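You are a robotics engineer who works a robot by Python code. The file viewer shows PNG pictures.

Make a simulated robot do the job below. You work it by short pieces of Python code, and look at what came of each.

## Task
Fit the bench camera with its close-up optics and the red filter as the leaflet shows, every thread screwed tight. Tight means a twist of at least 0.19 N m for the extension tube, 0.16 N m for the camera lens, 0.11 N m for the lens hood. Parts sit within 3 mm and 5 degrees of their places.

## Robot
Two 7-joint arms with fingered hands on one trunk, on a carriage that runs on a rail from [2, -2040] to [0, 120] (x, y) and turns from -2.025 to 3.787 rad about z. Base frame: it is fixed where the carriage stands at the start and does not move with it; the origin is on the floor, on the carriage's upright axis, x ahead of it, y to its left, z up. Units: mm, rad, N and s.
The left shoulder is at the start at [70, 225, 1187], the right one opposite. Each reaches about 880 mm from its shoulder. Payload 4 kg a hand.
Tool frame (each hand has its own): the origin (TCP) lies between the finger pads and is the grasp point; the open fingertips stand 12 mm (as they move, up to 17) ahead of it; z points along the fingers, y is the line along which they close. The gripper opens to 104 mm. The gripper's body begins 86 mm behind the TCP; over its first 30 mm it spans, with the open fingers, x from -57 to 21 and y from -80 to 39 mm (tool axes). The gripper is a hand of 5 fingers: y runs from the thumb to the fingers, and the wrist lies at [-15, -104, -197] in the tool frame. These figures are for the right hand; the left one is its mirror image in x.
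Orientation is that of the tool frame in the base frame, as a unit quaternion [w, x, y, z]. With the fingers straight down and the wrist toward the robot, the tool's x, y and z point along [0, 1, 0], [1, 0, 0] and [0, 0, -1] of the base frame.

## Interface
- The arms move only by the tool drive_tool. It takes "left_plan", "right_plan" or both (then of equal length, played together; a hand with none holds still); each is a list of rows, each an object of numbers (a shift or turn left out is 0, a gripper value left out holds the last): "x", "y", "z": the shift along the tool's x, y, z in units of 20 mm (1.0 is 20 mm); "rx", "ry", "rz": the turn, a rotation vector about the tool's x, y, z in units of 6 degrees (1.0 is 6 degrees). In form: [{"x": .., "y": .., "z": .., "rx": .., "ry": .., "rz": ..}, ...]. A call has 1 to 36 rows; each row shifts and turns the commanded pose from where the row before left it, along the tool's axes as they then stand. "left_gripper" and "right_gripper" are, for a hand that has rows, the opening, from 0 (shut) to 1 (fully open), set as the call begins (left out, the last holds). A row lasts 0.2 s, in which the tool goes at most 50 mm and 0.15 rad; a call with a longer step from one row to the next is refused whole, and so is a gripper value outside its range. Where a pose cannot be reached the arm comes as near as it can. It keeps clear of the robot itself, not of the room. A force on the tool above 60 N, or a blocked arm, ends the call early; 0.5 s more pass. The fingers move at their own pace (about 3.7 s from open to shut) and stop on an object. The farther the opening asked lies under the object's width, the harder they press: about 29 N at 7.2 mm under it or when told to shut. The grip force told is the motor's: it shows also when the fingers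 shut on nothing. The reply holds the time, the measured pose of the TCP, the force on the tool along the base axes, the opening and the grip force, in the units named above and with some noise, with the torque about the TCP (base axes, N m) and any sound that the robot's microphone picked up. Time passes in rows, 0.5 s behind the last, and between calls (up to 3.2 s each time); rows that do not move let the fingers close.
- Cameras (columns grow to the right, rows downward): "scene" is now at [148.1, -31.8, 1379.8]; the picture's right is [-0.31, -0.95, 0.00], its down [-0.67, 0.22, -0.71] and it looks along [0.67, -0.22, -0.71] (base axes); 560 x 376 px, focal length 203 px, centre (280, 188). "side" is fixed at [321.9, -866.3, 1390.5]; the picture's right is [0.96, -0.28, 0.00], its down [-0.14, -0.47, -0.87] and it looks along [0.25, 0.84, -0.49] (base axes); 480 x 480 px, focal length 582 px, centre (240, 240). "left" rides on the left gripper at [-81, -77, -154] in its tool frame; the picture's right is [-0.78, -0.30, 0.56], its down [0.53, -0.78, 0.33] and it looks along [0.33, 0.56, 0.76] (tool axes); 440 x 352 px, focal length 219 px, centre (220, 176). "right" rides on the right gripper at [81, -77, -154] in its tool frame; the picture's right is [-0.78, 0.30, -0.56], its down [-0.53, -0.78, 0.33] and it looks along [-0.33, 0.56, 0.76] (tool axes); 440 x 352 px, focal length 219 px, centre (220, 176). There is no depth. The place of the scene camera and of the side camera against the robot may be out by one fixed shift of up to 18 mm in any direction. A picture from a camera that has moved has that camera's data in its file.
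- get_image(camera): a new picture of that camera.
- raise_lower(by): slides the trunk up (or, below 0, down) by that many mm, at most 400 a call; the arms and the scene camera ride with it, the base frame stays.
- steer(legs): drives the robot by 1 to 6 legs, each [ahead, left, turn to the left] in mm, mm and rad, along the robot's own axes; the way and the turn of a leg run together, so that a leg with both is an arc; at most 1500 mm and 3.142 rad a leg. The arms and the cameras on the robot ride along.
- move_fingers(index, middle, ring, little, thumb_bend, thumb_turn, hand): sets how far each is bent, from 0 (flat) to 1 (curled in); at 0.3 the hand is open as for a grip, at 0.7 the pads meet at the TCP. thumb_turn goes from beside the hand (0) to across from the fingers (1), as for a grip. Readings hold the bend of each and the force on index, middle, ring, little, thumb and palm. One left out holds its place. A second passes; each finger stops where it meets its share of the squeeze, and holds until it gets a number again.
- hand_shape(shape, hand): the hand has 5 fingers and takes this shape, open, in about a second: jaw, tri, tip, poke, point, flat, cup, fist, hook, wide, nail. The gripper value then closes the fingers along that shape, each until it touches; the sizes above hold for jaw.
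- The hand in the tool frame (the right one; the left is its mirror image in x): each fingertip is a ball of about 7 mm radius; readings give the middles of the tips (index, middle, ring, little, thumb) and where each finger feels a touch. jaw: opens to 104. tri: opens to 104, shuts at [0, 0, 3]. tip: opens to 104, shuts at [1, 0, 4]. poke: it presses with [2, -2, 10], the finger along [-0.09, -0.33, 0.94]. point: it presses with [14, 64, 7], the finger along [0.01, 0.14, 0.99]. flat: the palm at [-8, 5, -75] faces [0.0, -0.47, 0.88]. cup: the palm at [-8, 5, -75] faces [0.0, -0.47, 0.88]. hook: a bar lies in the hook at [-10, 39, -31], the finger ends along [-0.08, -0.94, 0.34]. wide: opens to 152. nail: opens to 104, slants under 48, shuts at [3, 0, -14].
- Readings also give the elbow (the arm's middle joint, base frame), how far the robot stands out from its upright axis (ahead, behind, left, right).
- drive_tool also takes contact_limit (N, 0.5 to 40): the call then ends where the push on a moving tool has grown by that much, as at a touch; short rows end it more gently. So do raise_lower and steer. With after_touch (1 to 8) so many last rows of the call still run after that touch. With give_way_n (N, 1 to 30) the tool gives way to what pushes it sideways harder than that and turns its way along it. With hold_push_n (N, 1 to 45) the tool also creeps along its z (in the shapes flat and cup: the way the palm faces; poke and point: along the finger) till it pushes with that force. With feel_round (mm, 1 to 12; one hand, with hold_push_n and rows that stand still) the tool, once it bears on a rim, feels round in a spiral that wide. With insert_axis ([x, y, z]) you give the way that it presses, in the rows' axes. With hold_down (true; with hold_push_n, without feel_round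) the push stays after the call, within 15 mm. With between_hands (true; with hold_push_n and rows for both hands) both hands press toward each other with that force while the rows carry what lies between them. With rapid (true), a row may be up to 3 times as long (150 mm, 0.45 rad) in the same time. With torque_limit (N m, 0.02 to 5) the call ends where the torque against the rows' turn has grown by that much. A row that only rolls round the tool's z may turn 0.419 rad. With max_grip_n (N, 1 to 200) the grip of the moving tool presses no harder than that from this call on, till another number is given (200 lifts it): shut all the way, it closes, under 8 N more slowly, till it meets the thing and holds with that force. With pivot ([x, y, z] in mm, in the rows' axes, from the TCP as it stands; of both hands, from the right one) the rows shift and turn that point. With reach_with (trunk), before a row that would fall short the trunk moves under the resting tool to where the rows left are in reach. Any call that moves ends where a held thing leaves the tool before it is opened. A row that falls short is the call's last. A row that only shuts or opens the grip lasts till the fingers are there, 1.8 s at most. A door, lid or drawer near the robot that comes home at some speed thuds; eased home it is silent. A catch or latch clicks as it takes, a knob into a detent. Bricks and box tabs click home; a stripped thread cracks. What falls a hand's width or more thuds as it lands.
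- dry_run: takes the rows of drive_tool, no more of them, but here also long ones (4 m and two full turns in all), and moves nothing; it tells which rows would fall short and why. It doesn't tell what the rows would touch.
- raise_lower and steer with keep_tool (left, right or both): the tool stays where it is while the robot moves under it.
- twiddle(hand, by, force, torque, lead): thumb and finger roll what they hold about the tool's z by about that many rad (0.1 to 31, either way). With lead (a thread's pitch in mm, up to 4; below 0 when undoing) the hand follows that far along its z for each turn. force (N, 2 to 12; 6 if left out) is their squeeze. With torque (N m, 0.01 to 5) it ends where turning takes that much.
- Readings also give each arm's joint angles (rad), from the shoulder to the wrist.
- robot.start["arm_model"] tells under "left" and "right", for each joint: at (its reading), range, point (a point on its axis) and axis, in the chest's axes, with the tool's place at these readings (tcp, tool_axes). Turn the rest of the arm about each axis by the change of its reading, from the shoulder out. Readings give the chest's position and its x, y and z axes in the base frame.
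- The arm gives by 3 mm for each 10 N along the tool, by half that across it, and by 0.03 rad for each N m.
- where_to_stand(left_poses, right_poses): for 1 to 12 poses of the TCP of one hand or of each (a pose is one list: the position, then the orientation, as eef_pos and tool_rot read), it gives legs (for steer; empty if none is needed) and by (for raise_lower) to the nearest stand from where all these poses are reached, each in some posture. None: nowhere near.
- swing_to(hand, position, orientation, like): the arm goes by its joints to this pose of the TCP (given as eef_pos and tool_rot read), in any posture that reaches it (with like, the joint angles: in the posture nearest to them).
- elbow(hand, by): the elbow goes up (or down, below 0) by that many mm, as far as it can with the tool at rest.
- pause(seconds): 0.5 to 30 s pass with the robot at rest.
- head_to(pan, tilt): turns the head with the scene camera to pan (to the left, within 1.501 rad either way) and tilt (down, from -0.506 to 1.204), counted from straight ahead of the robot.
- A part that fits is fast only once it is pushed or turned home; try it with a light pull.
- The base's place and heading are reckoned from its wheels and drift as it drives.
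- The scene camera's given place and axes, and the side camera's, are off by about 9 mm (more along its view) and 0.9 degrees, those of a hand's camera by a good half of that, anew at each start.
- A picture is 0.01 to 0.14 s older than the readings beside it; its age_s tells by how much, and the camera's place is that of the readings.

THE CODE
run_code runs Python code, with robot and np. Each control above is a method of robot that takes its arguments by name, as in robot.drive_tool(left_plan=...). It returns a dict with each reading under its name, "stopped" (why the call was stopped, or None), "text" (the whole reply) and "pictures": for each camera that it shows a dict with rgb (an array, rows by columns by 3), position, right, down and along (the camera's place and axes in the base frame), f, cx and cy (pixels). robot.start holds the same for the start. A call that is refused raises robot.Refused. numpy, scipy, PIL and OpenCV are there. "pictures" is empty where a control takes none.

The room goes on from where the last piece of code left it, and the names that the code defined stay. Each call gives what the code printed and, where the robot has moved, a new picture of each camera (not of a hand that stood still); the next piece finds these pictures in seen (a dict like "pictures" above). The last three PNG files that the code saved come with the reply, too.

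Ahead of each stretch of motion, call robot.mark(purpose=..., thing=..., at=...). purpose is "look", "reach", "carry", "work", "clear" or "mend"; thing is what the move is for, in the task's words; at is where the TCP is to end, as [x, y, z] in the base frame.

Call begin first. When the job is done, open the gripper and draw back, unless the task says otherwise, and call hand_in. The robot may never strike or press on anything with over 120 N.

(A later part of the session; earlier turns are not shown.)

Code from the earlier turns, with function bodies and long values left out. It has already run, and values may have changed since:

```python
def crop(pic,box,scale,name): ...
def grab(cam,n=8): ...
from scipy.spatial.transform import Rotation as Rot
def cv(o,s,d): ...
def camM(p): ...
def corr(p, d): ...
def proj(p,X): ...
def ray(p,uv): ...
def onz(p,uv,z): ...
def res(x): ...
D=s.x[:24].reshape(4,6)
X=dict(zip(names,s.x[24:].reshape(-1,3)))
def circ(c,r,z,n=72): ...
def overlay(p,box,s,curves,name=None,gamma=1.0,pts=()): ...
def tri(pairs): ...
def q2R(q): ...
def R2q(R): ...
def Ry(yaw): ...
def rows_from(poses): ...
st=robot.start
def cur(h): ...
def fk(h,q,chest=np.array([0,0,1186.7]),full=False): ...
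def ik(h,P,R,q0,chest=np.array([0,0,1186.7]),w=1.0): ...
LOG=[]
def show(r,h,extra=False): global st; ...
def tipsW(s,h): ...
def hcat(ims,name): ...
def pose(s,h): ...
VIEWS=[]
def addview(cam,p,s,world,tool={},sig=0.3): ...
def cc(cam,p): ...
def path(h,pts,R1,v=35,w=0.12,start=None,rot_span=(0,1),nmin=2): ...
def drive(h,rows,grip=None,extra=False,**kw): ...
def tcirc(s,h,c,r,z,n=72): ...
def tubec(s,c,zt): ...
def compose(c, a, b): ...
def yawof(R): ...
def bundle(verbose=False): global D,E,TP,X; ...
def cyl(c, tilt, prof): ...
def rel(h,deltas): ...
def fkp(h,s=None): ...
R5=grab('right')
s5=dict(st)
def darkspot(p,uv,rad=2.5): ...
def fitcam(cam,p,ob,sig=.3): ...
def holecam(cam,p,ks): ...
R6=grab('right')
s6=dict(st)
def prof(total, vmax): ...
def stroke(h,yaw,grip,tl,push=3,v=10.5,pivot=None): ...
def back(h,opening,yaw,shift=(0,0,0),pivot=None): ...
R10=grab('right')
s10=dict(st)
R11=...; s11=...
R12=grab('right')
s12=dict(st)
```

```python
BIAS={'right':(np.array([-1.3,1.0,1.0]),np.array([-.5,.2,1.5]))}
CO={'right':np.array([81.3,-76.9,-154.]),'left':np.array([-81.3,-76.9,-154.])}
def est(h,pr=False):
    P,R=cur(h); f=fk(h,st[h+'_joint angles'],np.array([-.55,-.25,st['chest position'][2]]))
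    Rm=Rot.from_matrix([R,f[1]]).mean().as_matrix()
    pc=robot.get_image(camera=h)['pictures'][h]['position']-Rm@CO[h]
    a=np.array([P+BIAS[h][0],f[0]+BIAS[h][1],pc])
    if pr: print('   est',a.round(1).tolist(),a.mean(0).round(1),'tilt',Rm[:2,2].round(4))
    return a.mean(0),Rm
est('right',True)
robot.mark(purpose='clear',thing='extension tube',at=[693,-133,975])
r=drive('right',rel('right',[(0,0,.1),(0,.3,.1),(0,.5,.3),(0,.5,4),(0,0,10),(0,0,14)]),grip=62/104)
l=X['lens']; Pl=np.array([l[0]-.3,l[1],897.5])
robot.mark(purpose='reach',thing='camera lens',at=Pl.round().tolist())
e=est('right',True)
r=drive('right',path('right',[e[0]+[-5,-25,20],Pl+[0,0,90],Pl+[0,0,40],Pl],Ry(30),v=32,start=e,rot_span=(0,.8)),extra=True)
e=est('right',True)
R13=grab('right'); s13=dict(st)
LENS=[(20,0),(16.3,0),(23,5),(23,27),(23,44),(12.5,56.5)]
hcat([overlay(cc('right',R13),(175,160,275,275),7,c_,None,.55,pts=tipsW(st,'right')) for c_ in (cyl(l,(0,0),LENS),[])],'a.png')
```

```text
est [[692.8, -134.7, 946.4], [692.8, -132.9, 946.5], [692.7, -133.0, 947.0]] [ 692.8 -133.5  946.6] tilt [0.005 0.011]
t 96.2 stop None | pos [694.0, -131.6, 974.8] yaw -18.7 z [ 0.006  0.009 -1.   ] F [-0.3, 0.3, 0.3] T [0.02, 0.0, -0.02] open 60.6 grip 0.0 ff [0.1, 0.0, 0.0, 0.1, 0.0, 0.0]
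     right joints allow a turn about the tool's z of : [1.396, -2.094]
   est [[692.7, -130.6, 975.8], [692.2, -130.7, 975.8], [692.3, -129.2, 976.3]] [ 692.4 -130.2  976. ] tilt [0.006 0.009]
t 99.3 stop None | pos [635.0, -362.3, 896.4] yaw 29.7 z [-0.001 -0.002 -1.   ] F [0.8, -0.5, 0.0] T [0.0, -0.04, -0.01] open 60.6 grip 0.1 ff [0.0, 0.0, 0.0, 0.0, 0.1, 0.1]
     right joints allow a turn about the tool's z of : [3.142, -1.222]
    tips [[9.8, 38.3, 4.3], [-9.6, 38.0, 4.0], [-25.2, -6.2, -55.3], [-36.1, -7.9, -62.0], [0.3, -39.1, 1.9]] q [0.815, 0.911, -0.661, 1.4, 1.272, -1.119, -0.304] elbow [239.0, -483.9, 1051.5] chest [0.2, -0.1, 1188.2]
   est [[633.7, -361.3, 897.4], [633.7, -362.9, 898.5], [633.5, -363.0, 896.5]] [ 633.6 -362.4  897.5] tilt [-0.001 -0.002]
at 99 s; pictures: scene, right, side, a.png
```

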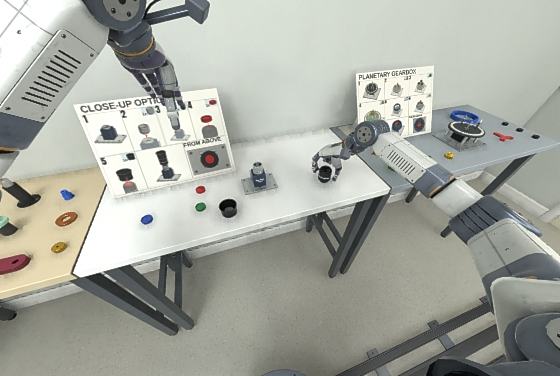

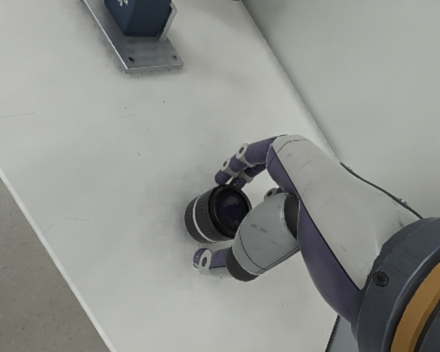

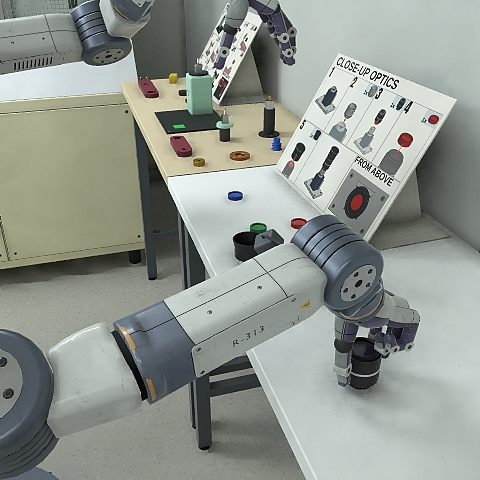

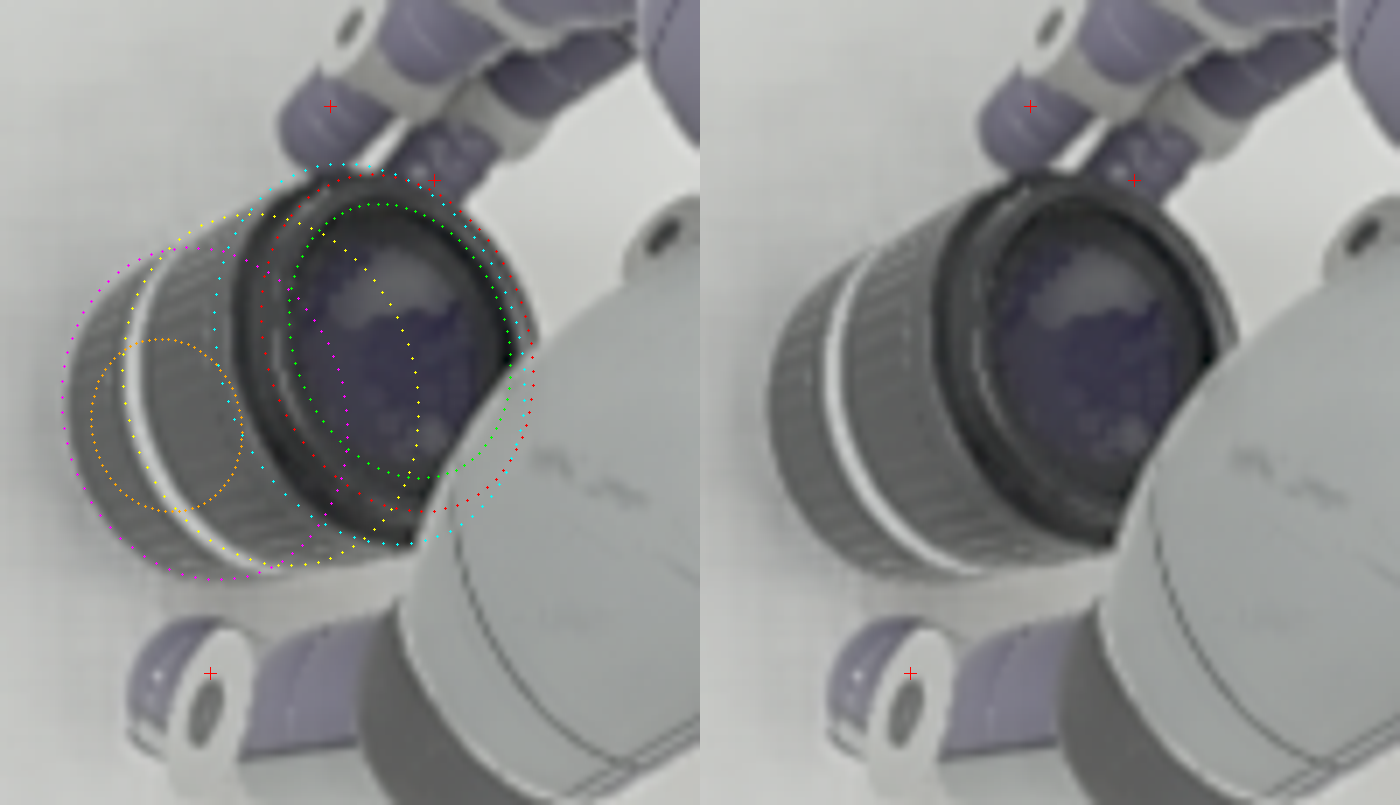

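```python
r=drive('right',rel('right',[(.7,.5,0)])+[{}]*6,grip=0,max_grip_n=11,extra=True)
e=est('right',True)
R14=grab('right'); s14=dict(st); e14=e
LENS=[(20,0),(16.3,0),(22.6,3),(22.6,27),(22.6,44),(12.5,56.5)]
hcat([overlay(cc('right',R14),(175,160,275,275),7,c_,None,.55) for c_ in (cyl(l,(0,0),LENS),[])],'a.png')
```

```text
t 101.9 stop None | pos [635.7, -362.1, 896.2] yaw 29.7 z [ 0.001 -0.003 -1.   ] F [0.4, -0.2, 0.5] T [-0.01, 0.03, 0.03] open 38.6 grip 11.4 ff [5.7, 5.0, 0.0, 0.1, 10.4, 0.0]
     left_mean force : [0.21, -0.2, -0.11]
     right_mean force : [0.1, -0.02, 0.38]
     right_touch : [[7.1, 20.8, 3.7], [-6.8, 20.1, 3.9], None, None, [0.2, -23.4, 2.9]]
     right joints allow a turn about the tool's z of : [3.142, -1.222]
    tips [[9.2, 25.0, 3.9], [-8.8, 25.2, 3.7], [-24.9, -4.8, -64.8], [-37.0, -4.5, -71.3], [0.5, -29.6, 3.4]] q [0.819, 0.908, -0.661, 1.396, 1.269, -1.121, -0.304] elbow [240.4, -486.1, 1045.0] chest [0.1, -0.1, 1188.2]
   est [[634.4, -361.1, 897.2], [635.1, -363.1, 899.4], [634.9, -362.6, 897.1]] [ 634.8 -362.3  897.9] tilt [ 0.001 -0.003]
at 102 s; pictures: scene, right, side, a.png
```

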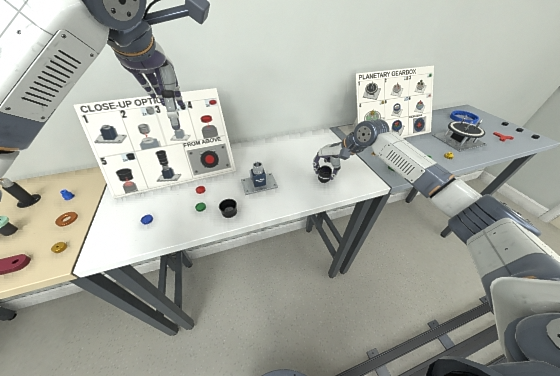

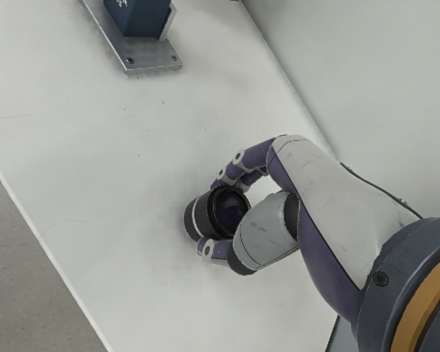

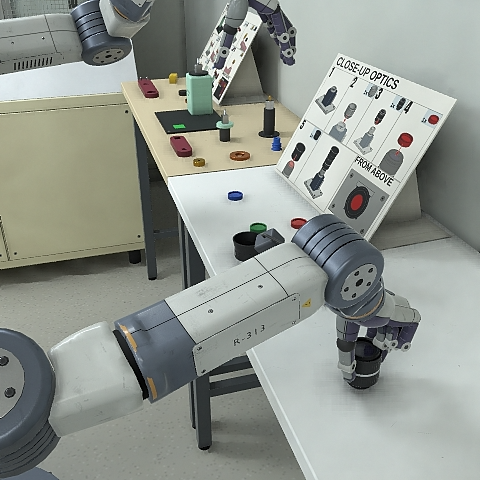

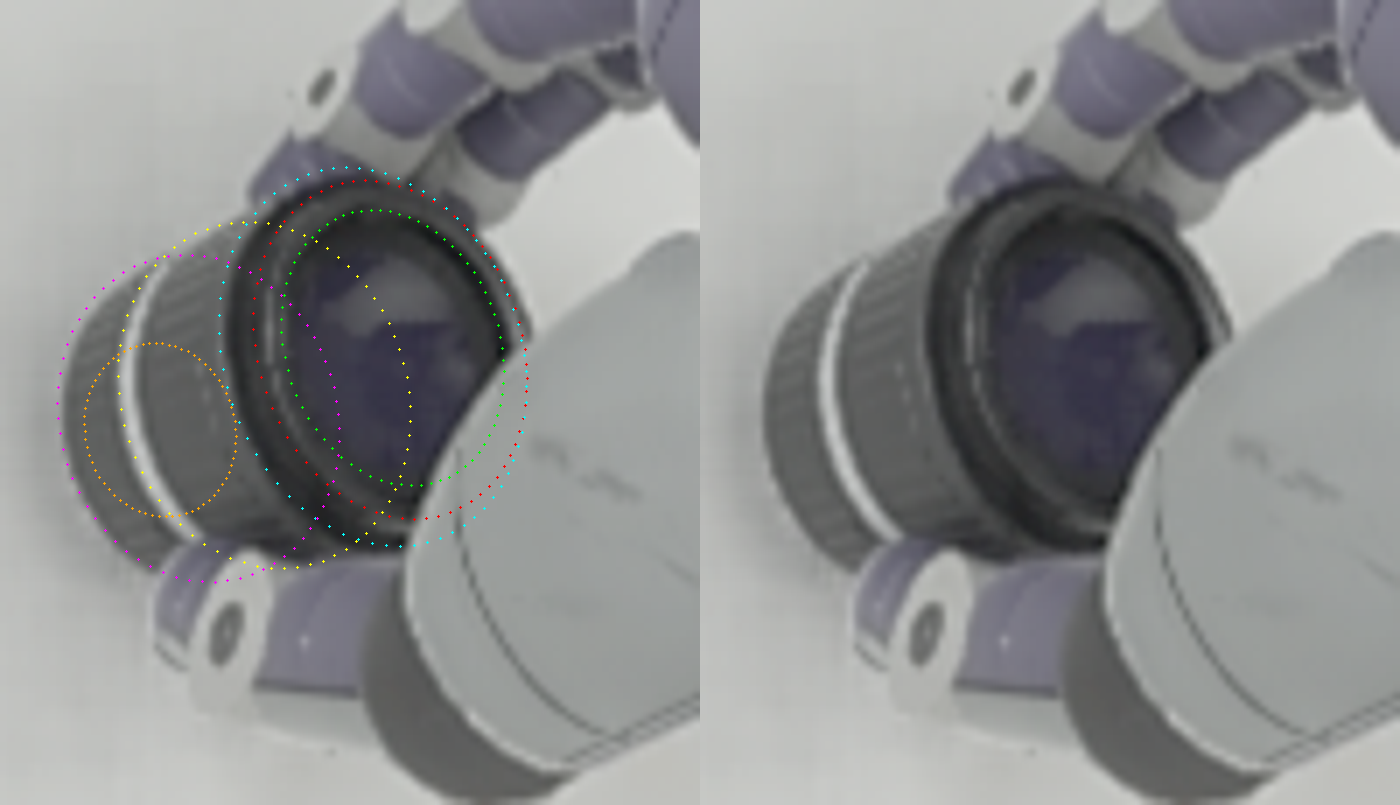

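```python
AX=np.array([692.2,-129.5]); M=X['mount'].copy()
poses=[e,(e[0]+[0,0,100],Ry(40)),(np.r_[AX,999],Ry(90))]+[(np.r_[AX,986],Ry(a)) for a in range(90,-81,-10)]
print(robot.dry_run(right_plan=rows_from(poses))['text'])
Pt=np.r_[AX,999.]
robot.mark(purpose='carry',thing='camera lens',at=[692,-130,986])
rows=path('right',[e[0]+[0,0,110],Pt+[-8,-30,35],Pt],Ry(90),v=30,start=e,rot_span=(.12,.92)); print(len(rows))
r=drive('right',rows,extra=True); e=est('right',True)
R15=grab('right'); s15=dict(st); Sd15=grab('side'); L15=grab('left')
c15=holecam('right',R15,('FL','FR'))
top=e[0]+[0,0,l[2]-e14[0][2]]; print(top)
cu=cyl(top,(0,0),LENS)+[circ(M,16,947.5),circ(M,12.7,947.5)]
hcat([overlay(c15,(170,160,270,275),7,c_,None,.55) for c_ in (cu,[])],'a.png')
hcat([overlay(cc('side',Sd15),(305,185,360,265),11,c_,None,.6) for c_ in (cu,[])],'b.png')
```

```text
every row is in reach
right fingertips at the last pose, as now bent (base frame): [[706.0, -152.0, 981.0], [688.0, -155.0, 981.0], [668.0, -128.0, 1050.0], [656.0, -130.0, 1056.0], [688.0, -100.0, 982.0]]
14
t 105.2 stop None | pos [691.9, -128.4, 998.1] yaw 90.0 z [-0.004  0.    -1.   ] F [0.0, 1.0, -1.6] T [0.01, -0.01, -0.01] open 38.1 grip 10.8 ff [5.7, 4.9, 0.0, 0.0, 10.5, 0.1]
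     right_touch : [[7.1, 20.6, 4.8], [-6.5, 20.5, 4.8], None, None, [-0.2, -23.9, 2.9]]
     right joints allow a turn about the tool's z of : [3.316, -0.175]
    tips [[9.2, 25.0, 3.9], [-8.8, 25.2, 3.7], [-24.9, -3.7, -66.0], [-37.0, -4.5, -71.3], [0.5, -29.6, 3.4]] q [1.367, 0.244, -0.801, 0.653, 1.489, -1.621, -1.234] elbow [401.7, -292.1, 1133.4] chest [0.2, -0.3, 1187.5]
   est [[690.6, -127.4, 999.1], [691.5, -128.2, 1001.4], [691.1, -127.5, 999.5]] [ 691.1 -127.7 1000. ] tilt [-0.003  0.001]
camfit [-0.55   0.658 -0.307 -0.    -0.001 -0.   ] 0.47
[ 691.078 -127.7   1016.207]
at 105 s; pictures: scene, right, side, a.png, b.png
```

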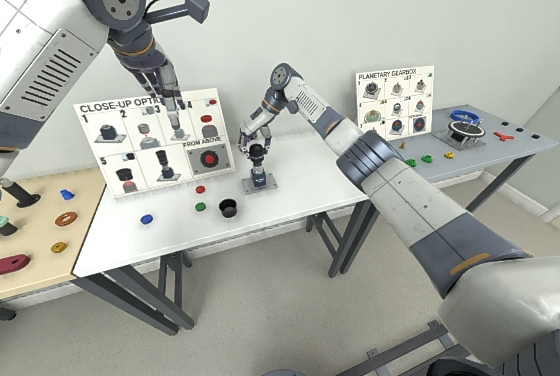

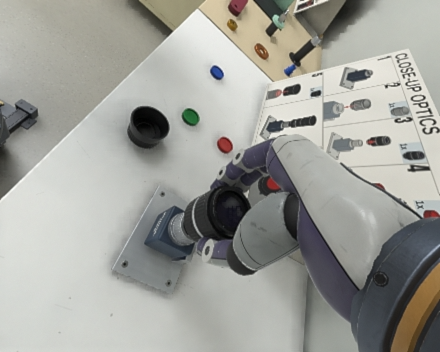

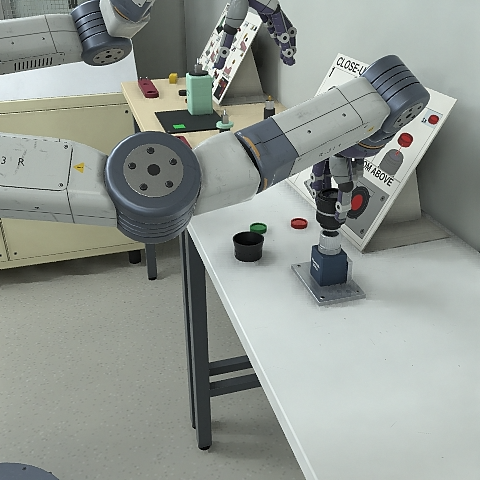

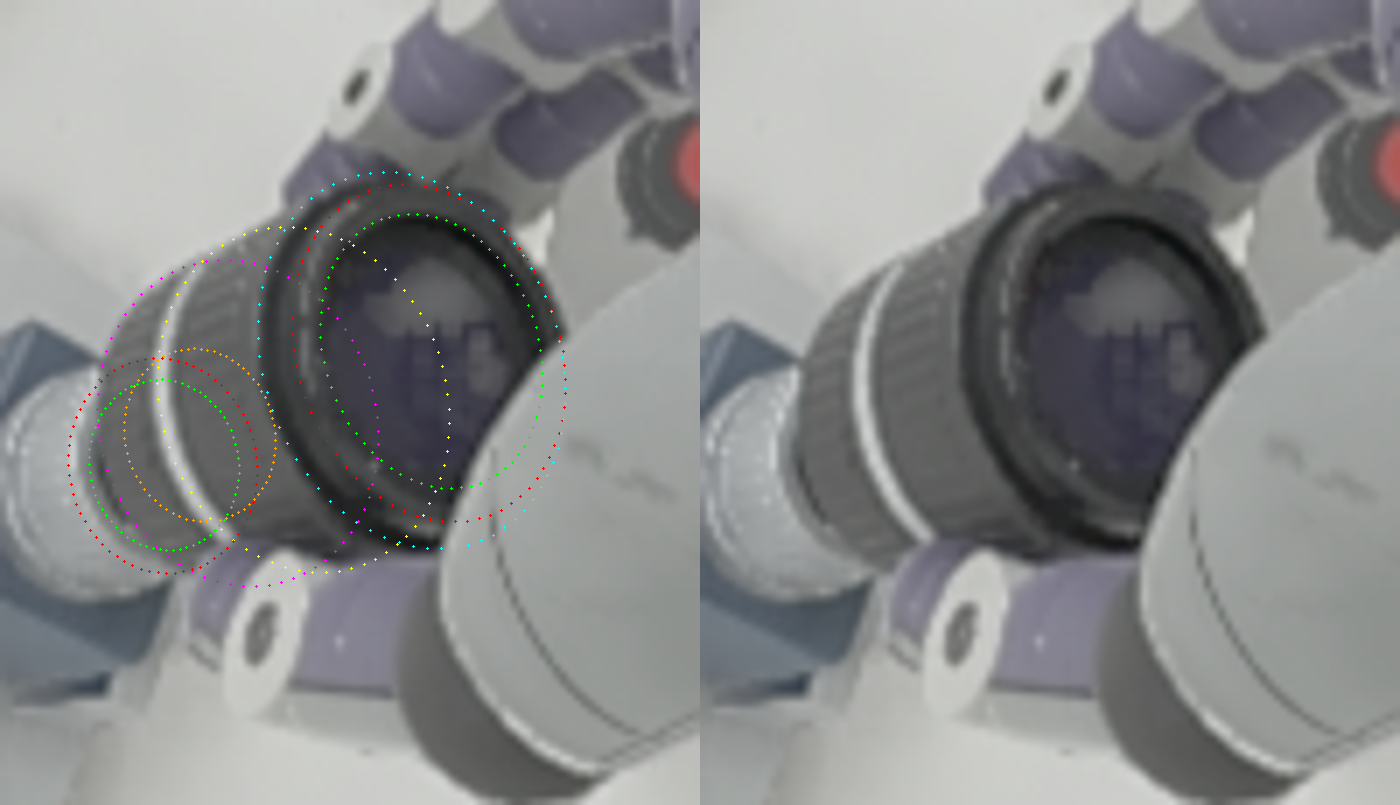

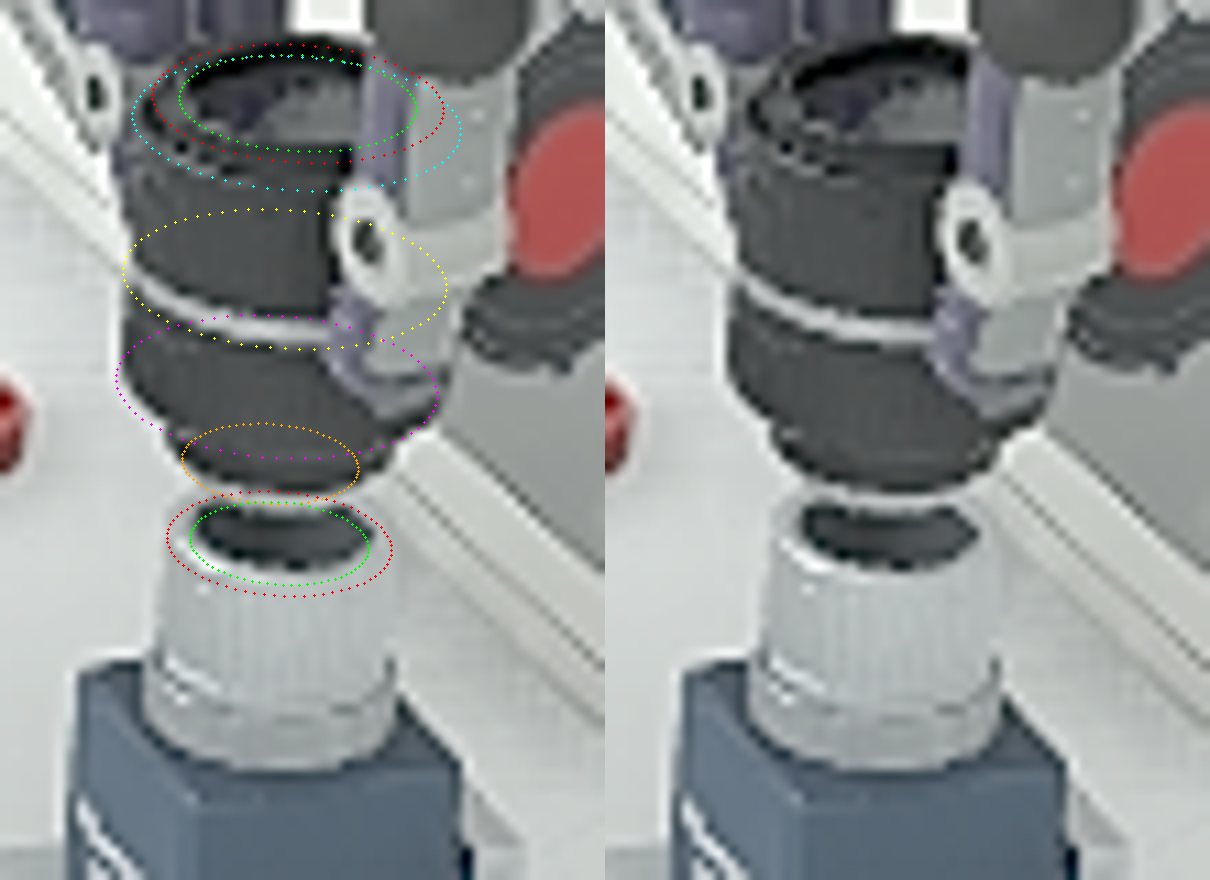

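```python
rows=rel('right',[(.6,-.65,-3),(.6,-.65,-3.5),(0,0,-2.5)]+[(0,0,-1)]*12)
r=drive('right',rows,contact_limit=3); e=est('right',True)
R16=grab('right'); s16=dict(st); Sd16=grab('side'); L16=grab('left')
c16=holecam('right',R16,('FL','FR'))
top=np.r_[M[:2],e[0][2]+l[2]-e14[0][2]]; print(top)
LENS=[(20,0),(16.3,0),(22.6,3),(22.6,25.5),(22.6,43),(16,51)]
cu=cyl(top,(0,0),LENS)+[circ(M,16,949)]
hcat([overlay(c16,(170,160,270,275),7,c_,None,.55) for c_ in (cu,[])],'a.png')
hcat([overlay(cc('side',Sd16),(305,185,360,265),11,c_,None,.6) for c_ in (cu,[])],'b.png')
hcat([overlay(corr(L16,D[1]+E[4,:6]),(355,115,415,180),11,c_,None,.6) for c_ in (cu,[])],'c.png')
```

```text
t 106.9 stop stopped in row 6 (right hand): the force on the tool changed by as much as was asked; the commanded pose now lies on the row's line, as far along as the tool got | pos [693.6, -128.5, 987.8] yaw 90.0 z [-0.002 -0.002 -1.   ] F [0.4, 3.3, -1.6] T [-0.06, 0.03, 0.03] open 38.0 grip 10.9 ff [6.5, 5.8, 0.1, 0.1, 9.6, 0.0]
     right_touch : [[7.6, 20.4, 4.0], [-7.2, 20.2, 4.1], None, None, [-0.3, -23.2, 2.8]]
     right joints allow a turn about the tool's z of : [3.316, -0.175]
     stopped in row 6 (right hand) : the force on the tool changed by as much as was asked; the commanded pose now lies on the row's line, as far along as the tool got
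   est [[692.3, -127.5, 988.8], [692.4, -129.2, 990.6], [694.0, -128.8, 989.6]] [ 692.9 -128.5  989.7] tilt [-0.003 -0.001]
camfit [-1.287 -0.281 -0.422  0.    -0.001  0.   ] 0.95
[ 692.533 -129.533 1005.897]
at 107 s; pictures: scene, right, side, a.png, b.png, c.png
```

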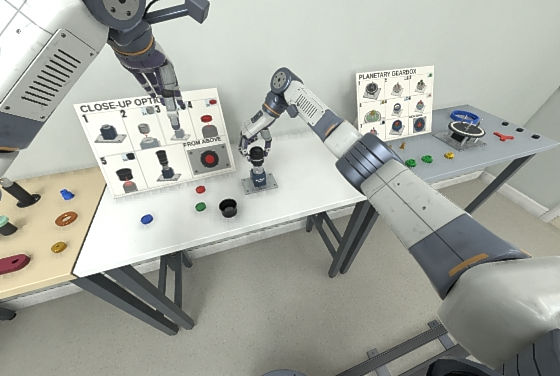

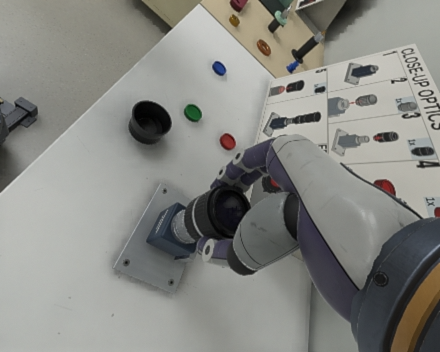

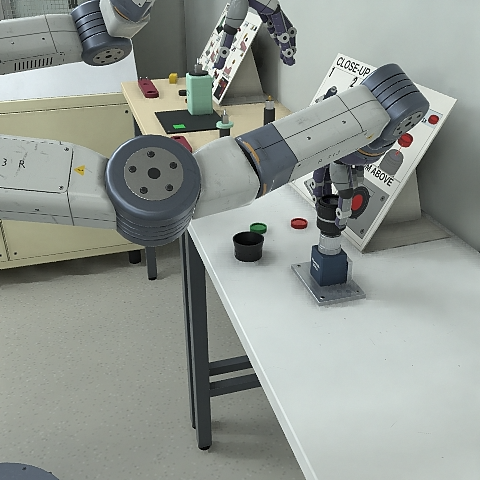

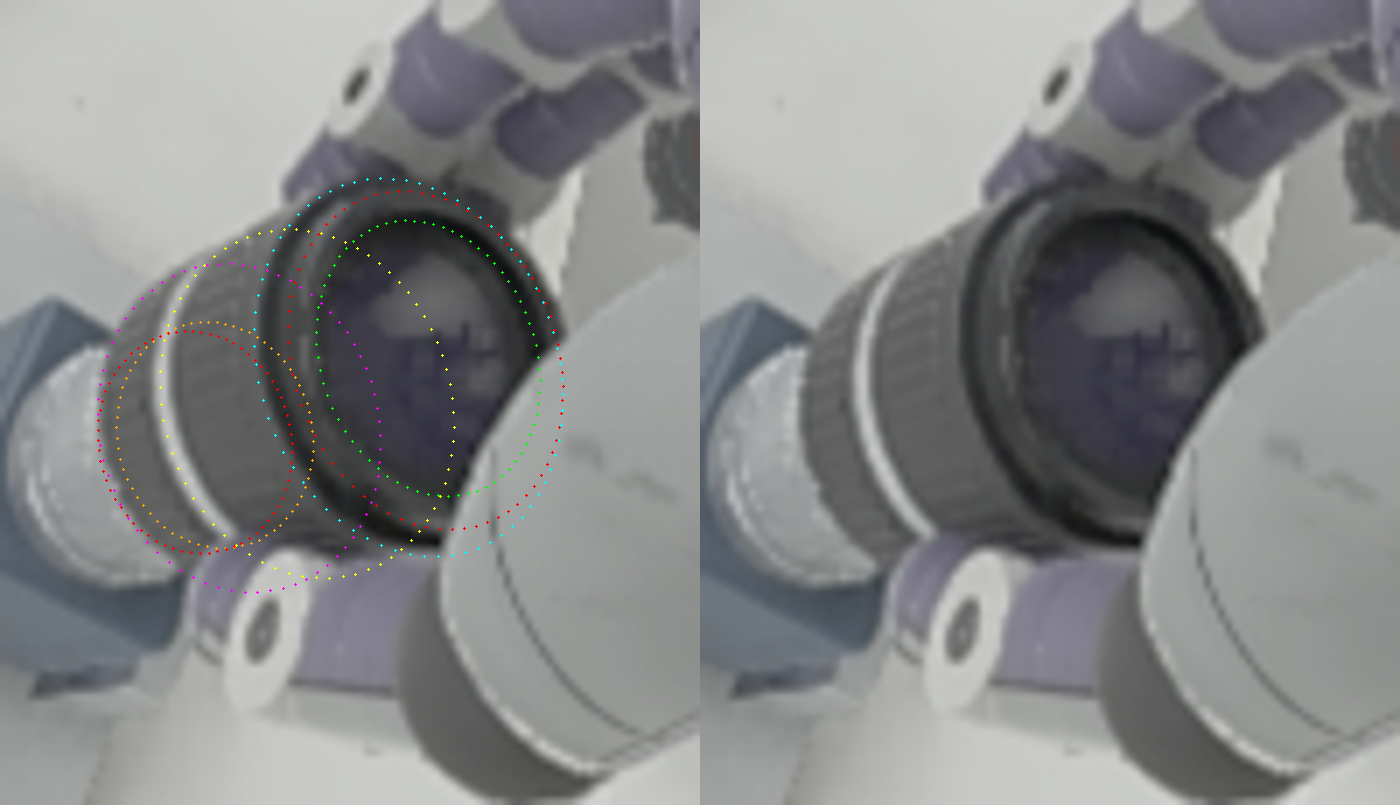

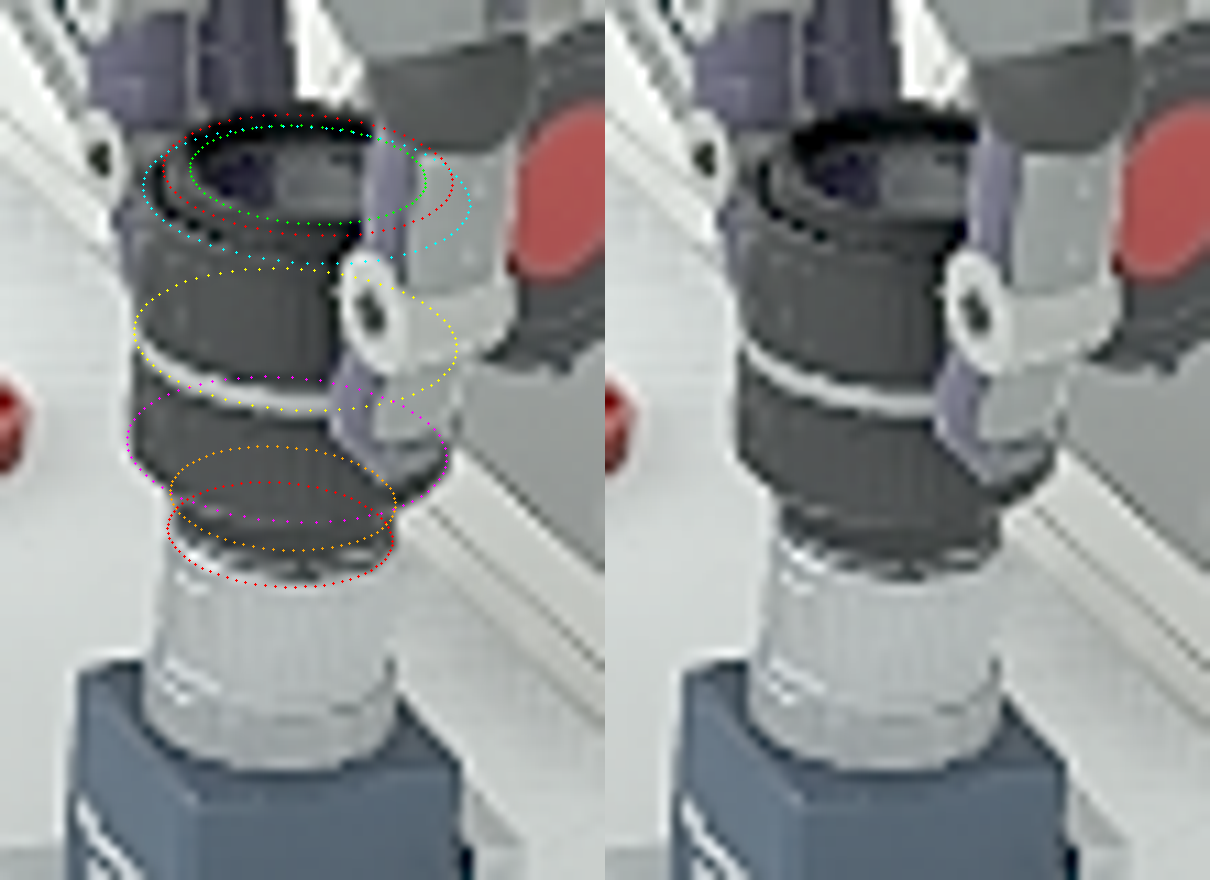

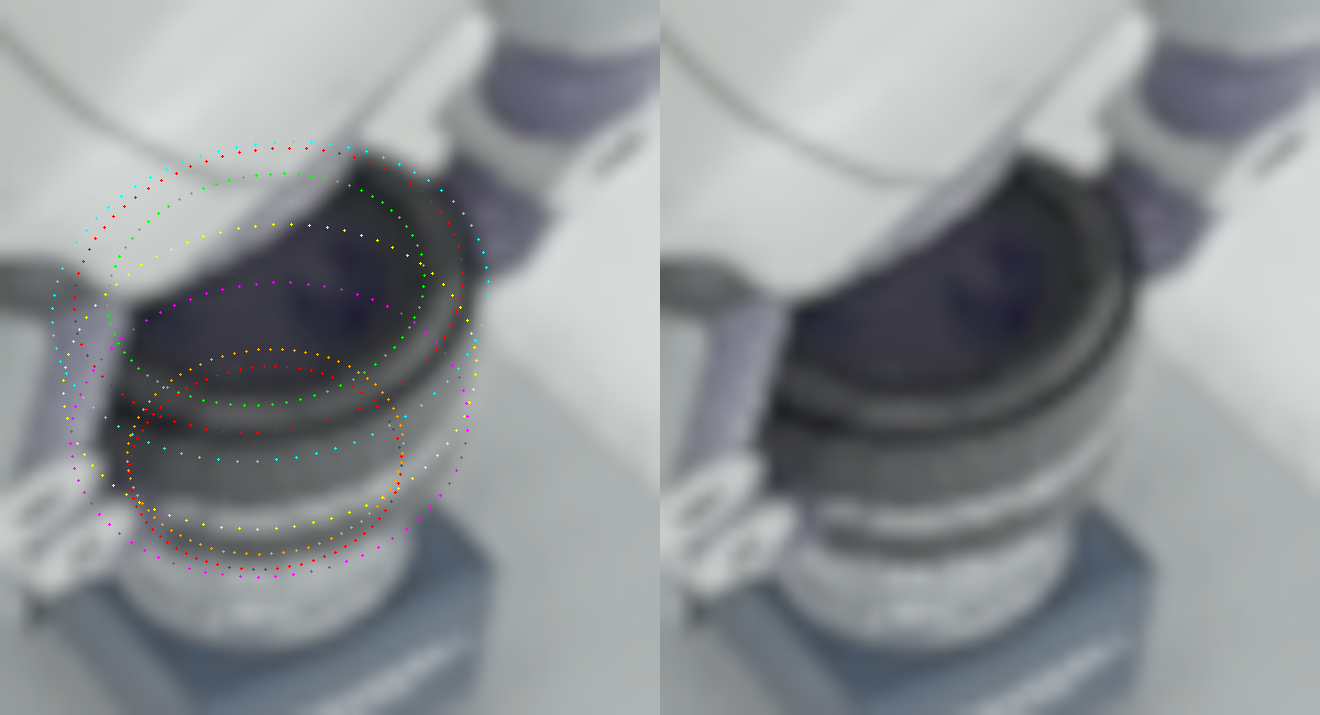

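```python
robot.mark(purpose='work',thing='camera lens',at=[693,-130,985])
r=drive('right',prof(155,10.5),hold_push_n=3,torque_limit=0.13,pivot=[.5,0,0]); e=est('right',True)
Sd17=grab('side')
hcat([overlay(cc('side',p),(305,185,360,265),11,[],None,.6) for p in (Sd16,Sd17)],'b.png')
```

```text
t 110.5 stop None | pos [691.5, -130.4, 986.9] yaw -65.0 z [ 0.001  0.006 -1.   ] F [1.5, 1.6, 1.2] T [0.02, 0.04, 0.05] open 38.0 grip 11.2 ff [5.8, 5.1, 0.1, 0.1, 11.0, 0.0]
     right_touch : [[8.5, 20.5, 3.2], [-7.0, 21.0, 5.0], None, None, [-0.1, -22.6, 2.4]]
     right joints allow a turn about the tool's z of : [0.524, -2.793]
   est [[690.2, -129.4, 987.9], [691.7, -130.2, 988.3], [691.3, -129.0, 987.9]] [ 691.1 -129.5  988. ] tilt [-0.     0.004]
at 110 s; pictures: scene, right, side, b.png
```

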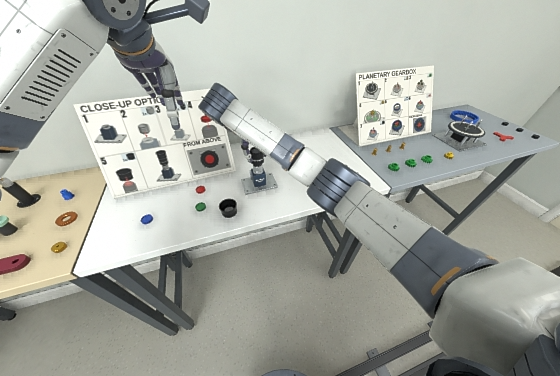

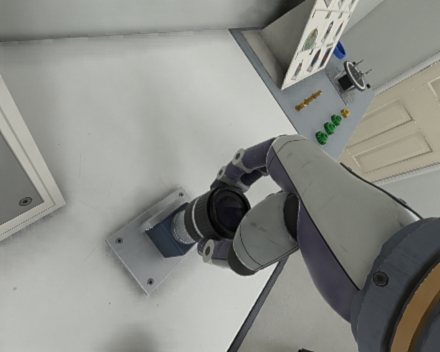

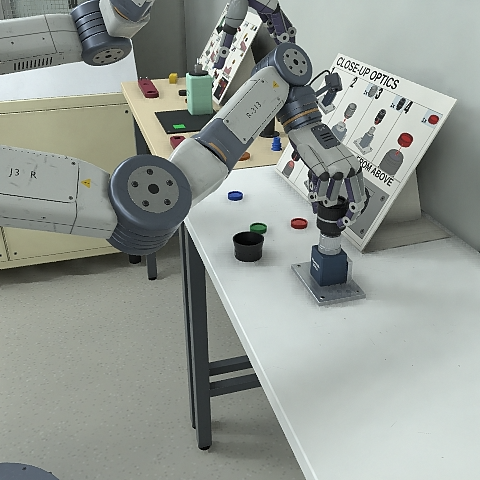

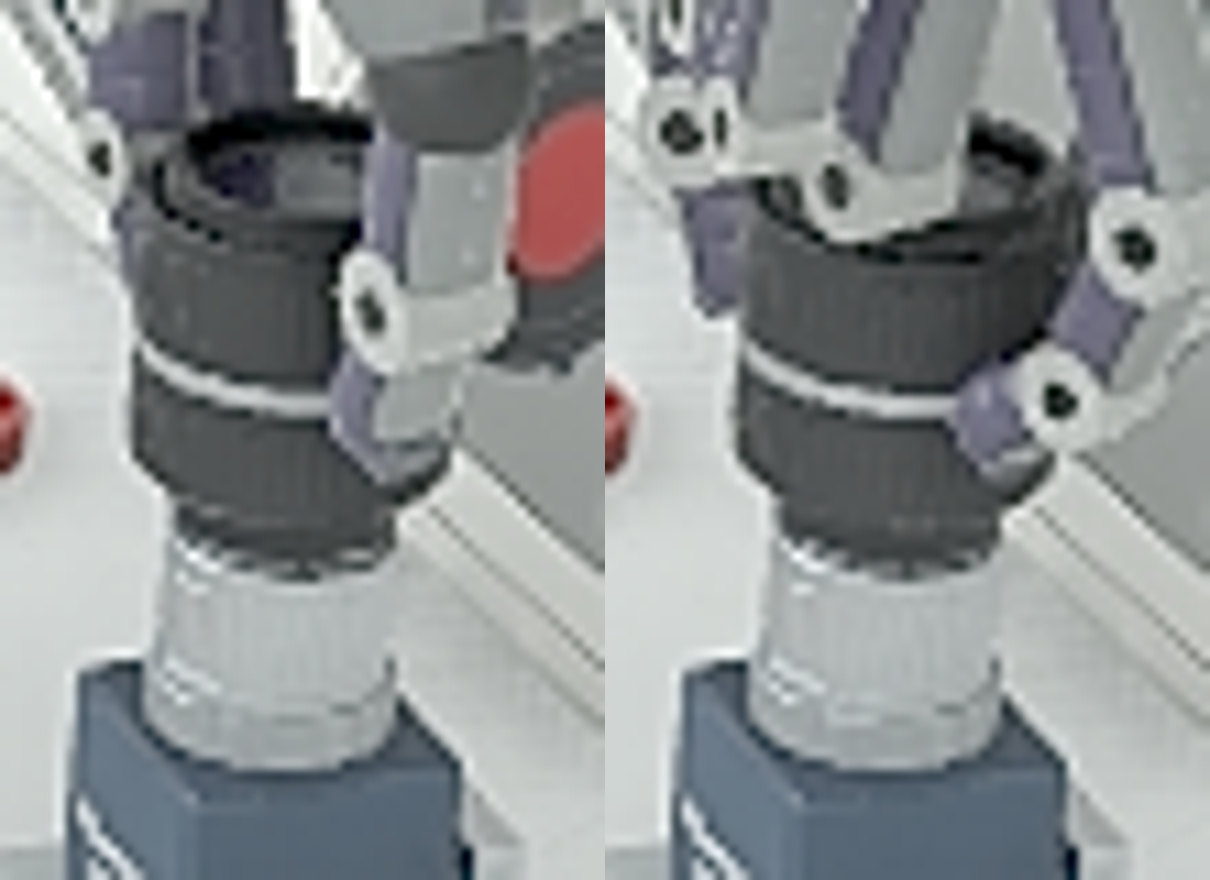

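```python
r=drive('right',rel('right',[(.2,.1,1.4)]*3)+[{},{}]); e=est('right',True)
```

```text
t 111.5 stop None | pos [693.0, -129.9, 987.6] yaw -64.7 z [-0.002  0.002 -1.   ] F [-1.7, 0.3, -5.3] T [0.01, 0.04, 0.06] open 38.2 grip 10.9 ff [5.0, 4.6, 0.1, 0.0, 10.3, 0.1]
     left_mean force : [-0.69, -0.12, 0.17]
     right_mean force : [-1.71, 0.12, -5.41]
     right_touch : [[7.3, 20.6, 3.7], [-7.1, 21.2, 4.1], None, None, [0.7, -23.2, 1.8]]
     right joints allow a turn about the tool's z of : [0.524, -2.793]
   est [[691.7, -128.9, 988.6], [691.5, -130.4, 989.9], [691.8, -130.5, 988.7]] [ 691.7 -129.9  989.1] tilt [-0.002  0.002]
at 112 s; pictures: scene, side
```

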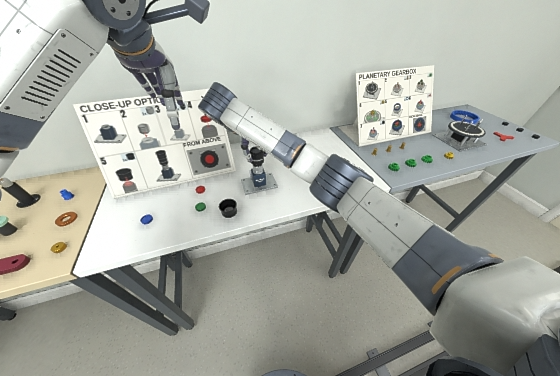

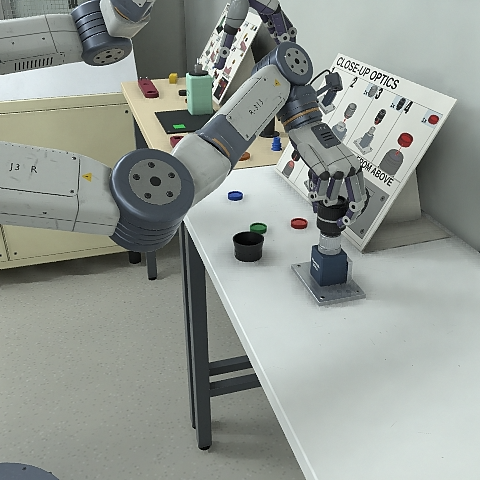

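```python
PIV=[.5,0,0]; nl=1
for i in range(4):
    r=back('right',54,90,(-.4,-.1,-1.5) if i==0 else (0,0,0),PIV)
    r=stroke('right',-65,8,.12,push=0,pivot=PIV); nl+=1
    if r['stopped'] or np.linalg.norm(r['right_contact_force'])>7: break
Sd18=grab('side')
hcat([overlay(cc('side',p),(305,185,360,265),11,[],None,.6) for p in (Sd17,Sd18)],'b.png')
```

```text
t 115.8 stop None | pos [694.0, -129.1, 989.5] yaw 89.8 z [-0.006  0.006 -1.   ] F [-0.3, -0.3, 0.3] T [0.0, -0.01, 0.0] open 54.3 grip 0.1 ff [0.0, 0.1, 0.0, 0.1, 0.1, 0.1]
     right joints allow a turn about the tool's z of : [3.316, -0.175]
   fk [ 693.1 -129.4  990.1]
t 120.3 stop None | pos [693.3, -129.9, 988.3] yaw -64.9 z [ 0.  0. -1.] F [0.6, 0.1, 0.8] T [0.0, 0.03, 0.0] open 39.5 grip 7.9 ff [3.8, 3.5, 0.1, 0.0, 7.5, 0.0]
     right_touch : [[7.4, 20.6, 4.2], [-6.0, 21.1, 4.0], None, None, [-0.4, -24.3, 2.9]]
     right joints allow a turn about the tool's z of : [0.524, -2.793]
   fk [ 692.8 -129.8  989.5]
t 123.5 stop None | pos [693.7, -130.1, 988.7] yaw 89.9 z [ 0.     0.004 -1.   ] F [0.6, 0.0, -0.5] T [-0.01, 0.04, 0.0] open 53.1 grip 0.2 ff [0.1, 0.0, 0.0, 0.0, 0.0, 0.0]
     right joints allow a turn about the tool's z of : [3.316, -0.175]
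   fk [ 693.  -129.9  989.5]
t 127.9 stop None | pos [692.9, -129.7, 988.5] yaw -64.7 z [ 0.001  0.004 -1.   ] F [0.6, 1.4, 0.4] T [0.01, 0.01, 0.05] open 38.9 grip 7.8 ff [4.0, 3.9, 0.0, 0.0, 8.2, 0.1]
     right_touch : [[7.1, 21.8, 3.2], [-7.1, 20.8, 4.0], None, None, [-0.2, -23.2, 2.8]]
     right joints allow a turn about the tool's z of : [0.524, -2.793]
   fk [ 692.4 -130.2  988.4]
t 131.1 stop None | pos [693.7, -129.8, 988.4] yaw 89.9 z [ 0.002  0.002 -1.   ] F [0.6, -0.1, 0.4] T [0.01, 0.02, 0.01] open 53.6 grip 0.1 ff [0.0, 0.1, 0.0, 0.1, 0.1, 0.0]
     right joints allow a turn about the tool's z of : [3.316, -0.175]
   fk [ 693.2 -130.   989.3]
t 135.5 stop None | pos [692.8, -129.9, 988.1] yaw -65.3 z [ 0.  0. -1.] F [-0.9, 1.3, 0.2] T [0.03, 0.0, 0.06] open 39.6 grip 5.5 ff [2.8, 2.0, 0.0, 0.1, 5.6, 0.1]
     right_touch : [[8.4, 21.1, 4.0], [-6.3, 21.4, 3.7], None, None, [1.2, -22.5, 2.5]]
     right joints allow a turn about the tool's z of : [0.524, -2.793]
   fk [ 692.3 -130.1  989.9]
t 138.7 stop None | pos [694.2, -128.1, 989.7] yaw 90.6 z [ 0.004  0.008 -1.   ] F [0.9, 0.2, -0.6] T [0.02, 0.0, 0.0] open 53.5 grip 0.1 ff [0.1, 0.0, 0.0, 0.1, 0.1, 0.1]
     right joints allow a turn about the tool's z of : [3.316, -0.175]
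   fk [ 693.1 -130.1  989. ]
t 143.1 stop None | pos [692.8, -129.7, 989.3] yaw -65.5 z [-0.003  0.005 -1.   ] F [-0.9, 1.6, 0.2] T [0.07, 0.05, 0.05] open 39.0 grip 7.8 ff [3.2, 2.9, 0.1, 0.0, 7.7, 0.0]
     right_touch : [[7.8, 20.9, 3.6], [-6.5, 21.6, 3.9], None, None, [-0.1, -23.5, 3.3]]
     right joints allow a turn about the tool's z of : [0.524, -2.793]
   fk [ 692.1 -130.4  989.6]
at 143 s; pictures: scene, side, b.png
```

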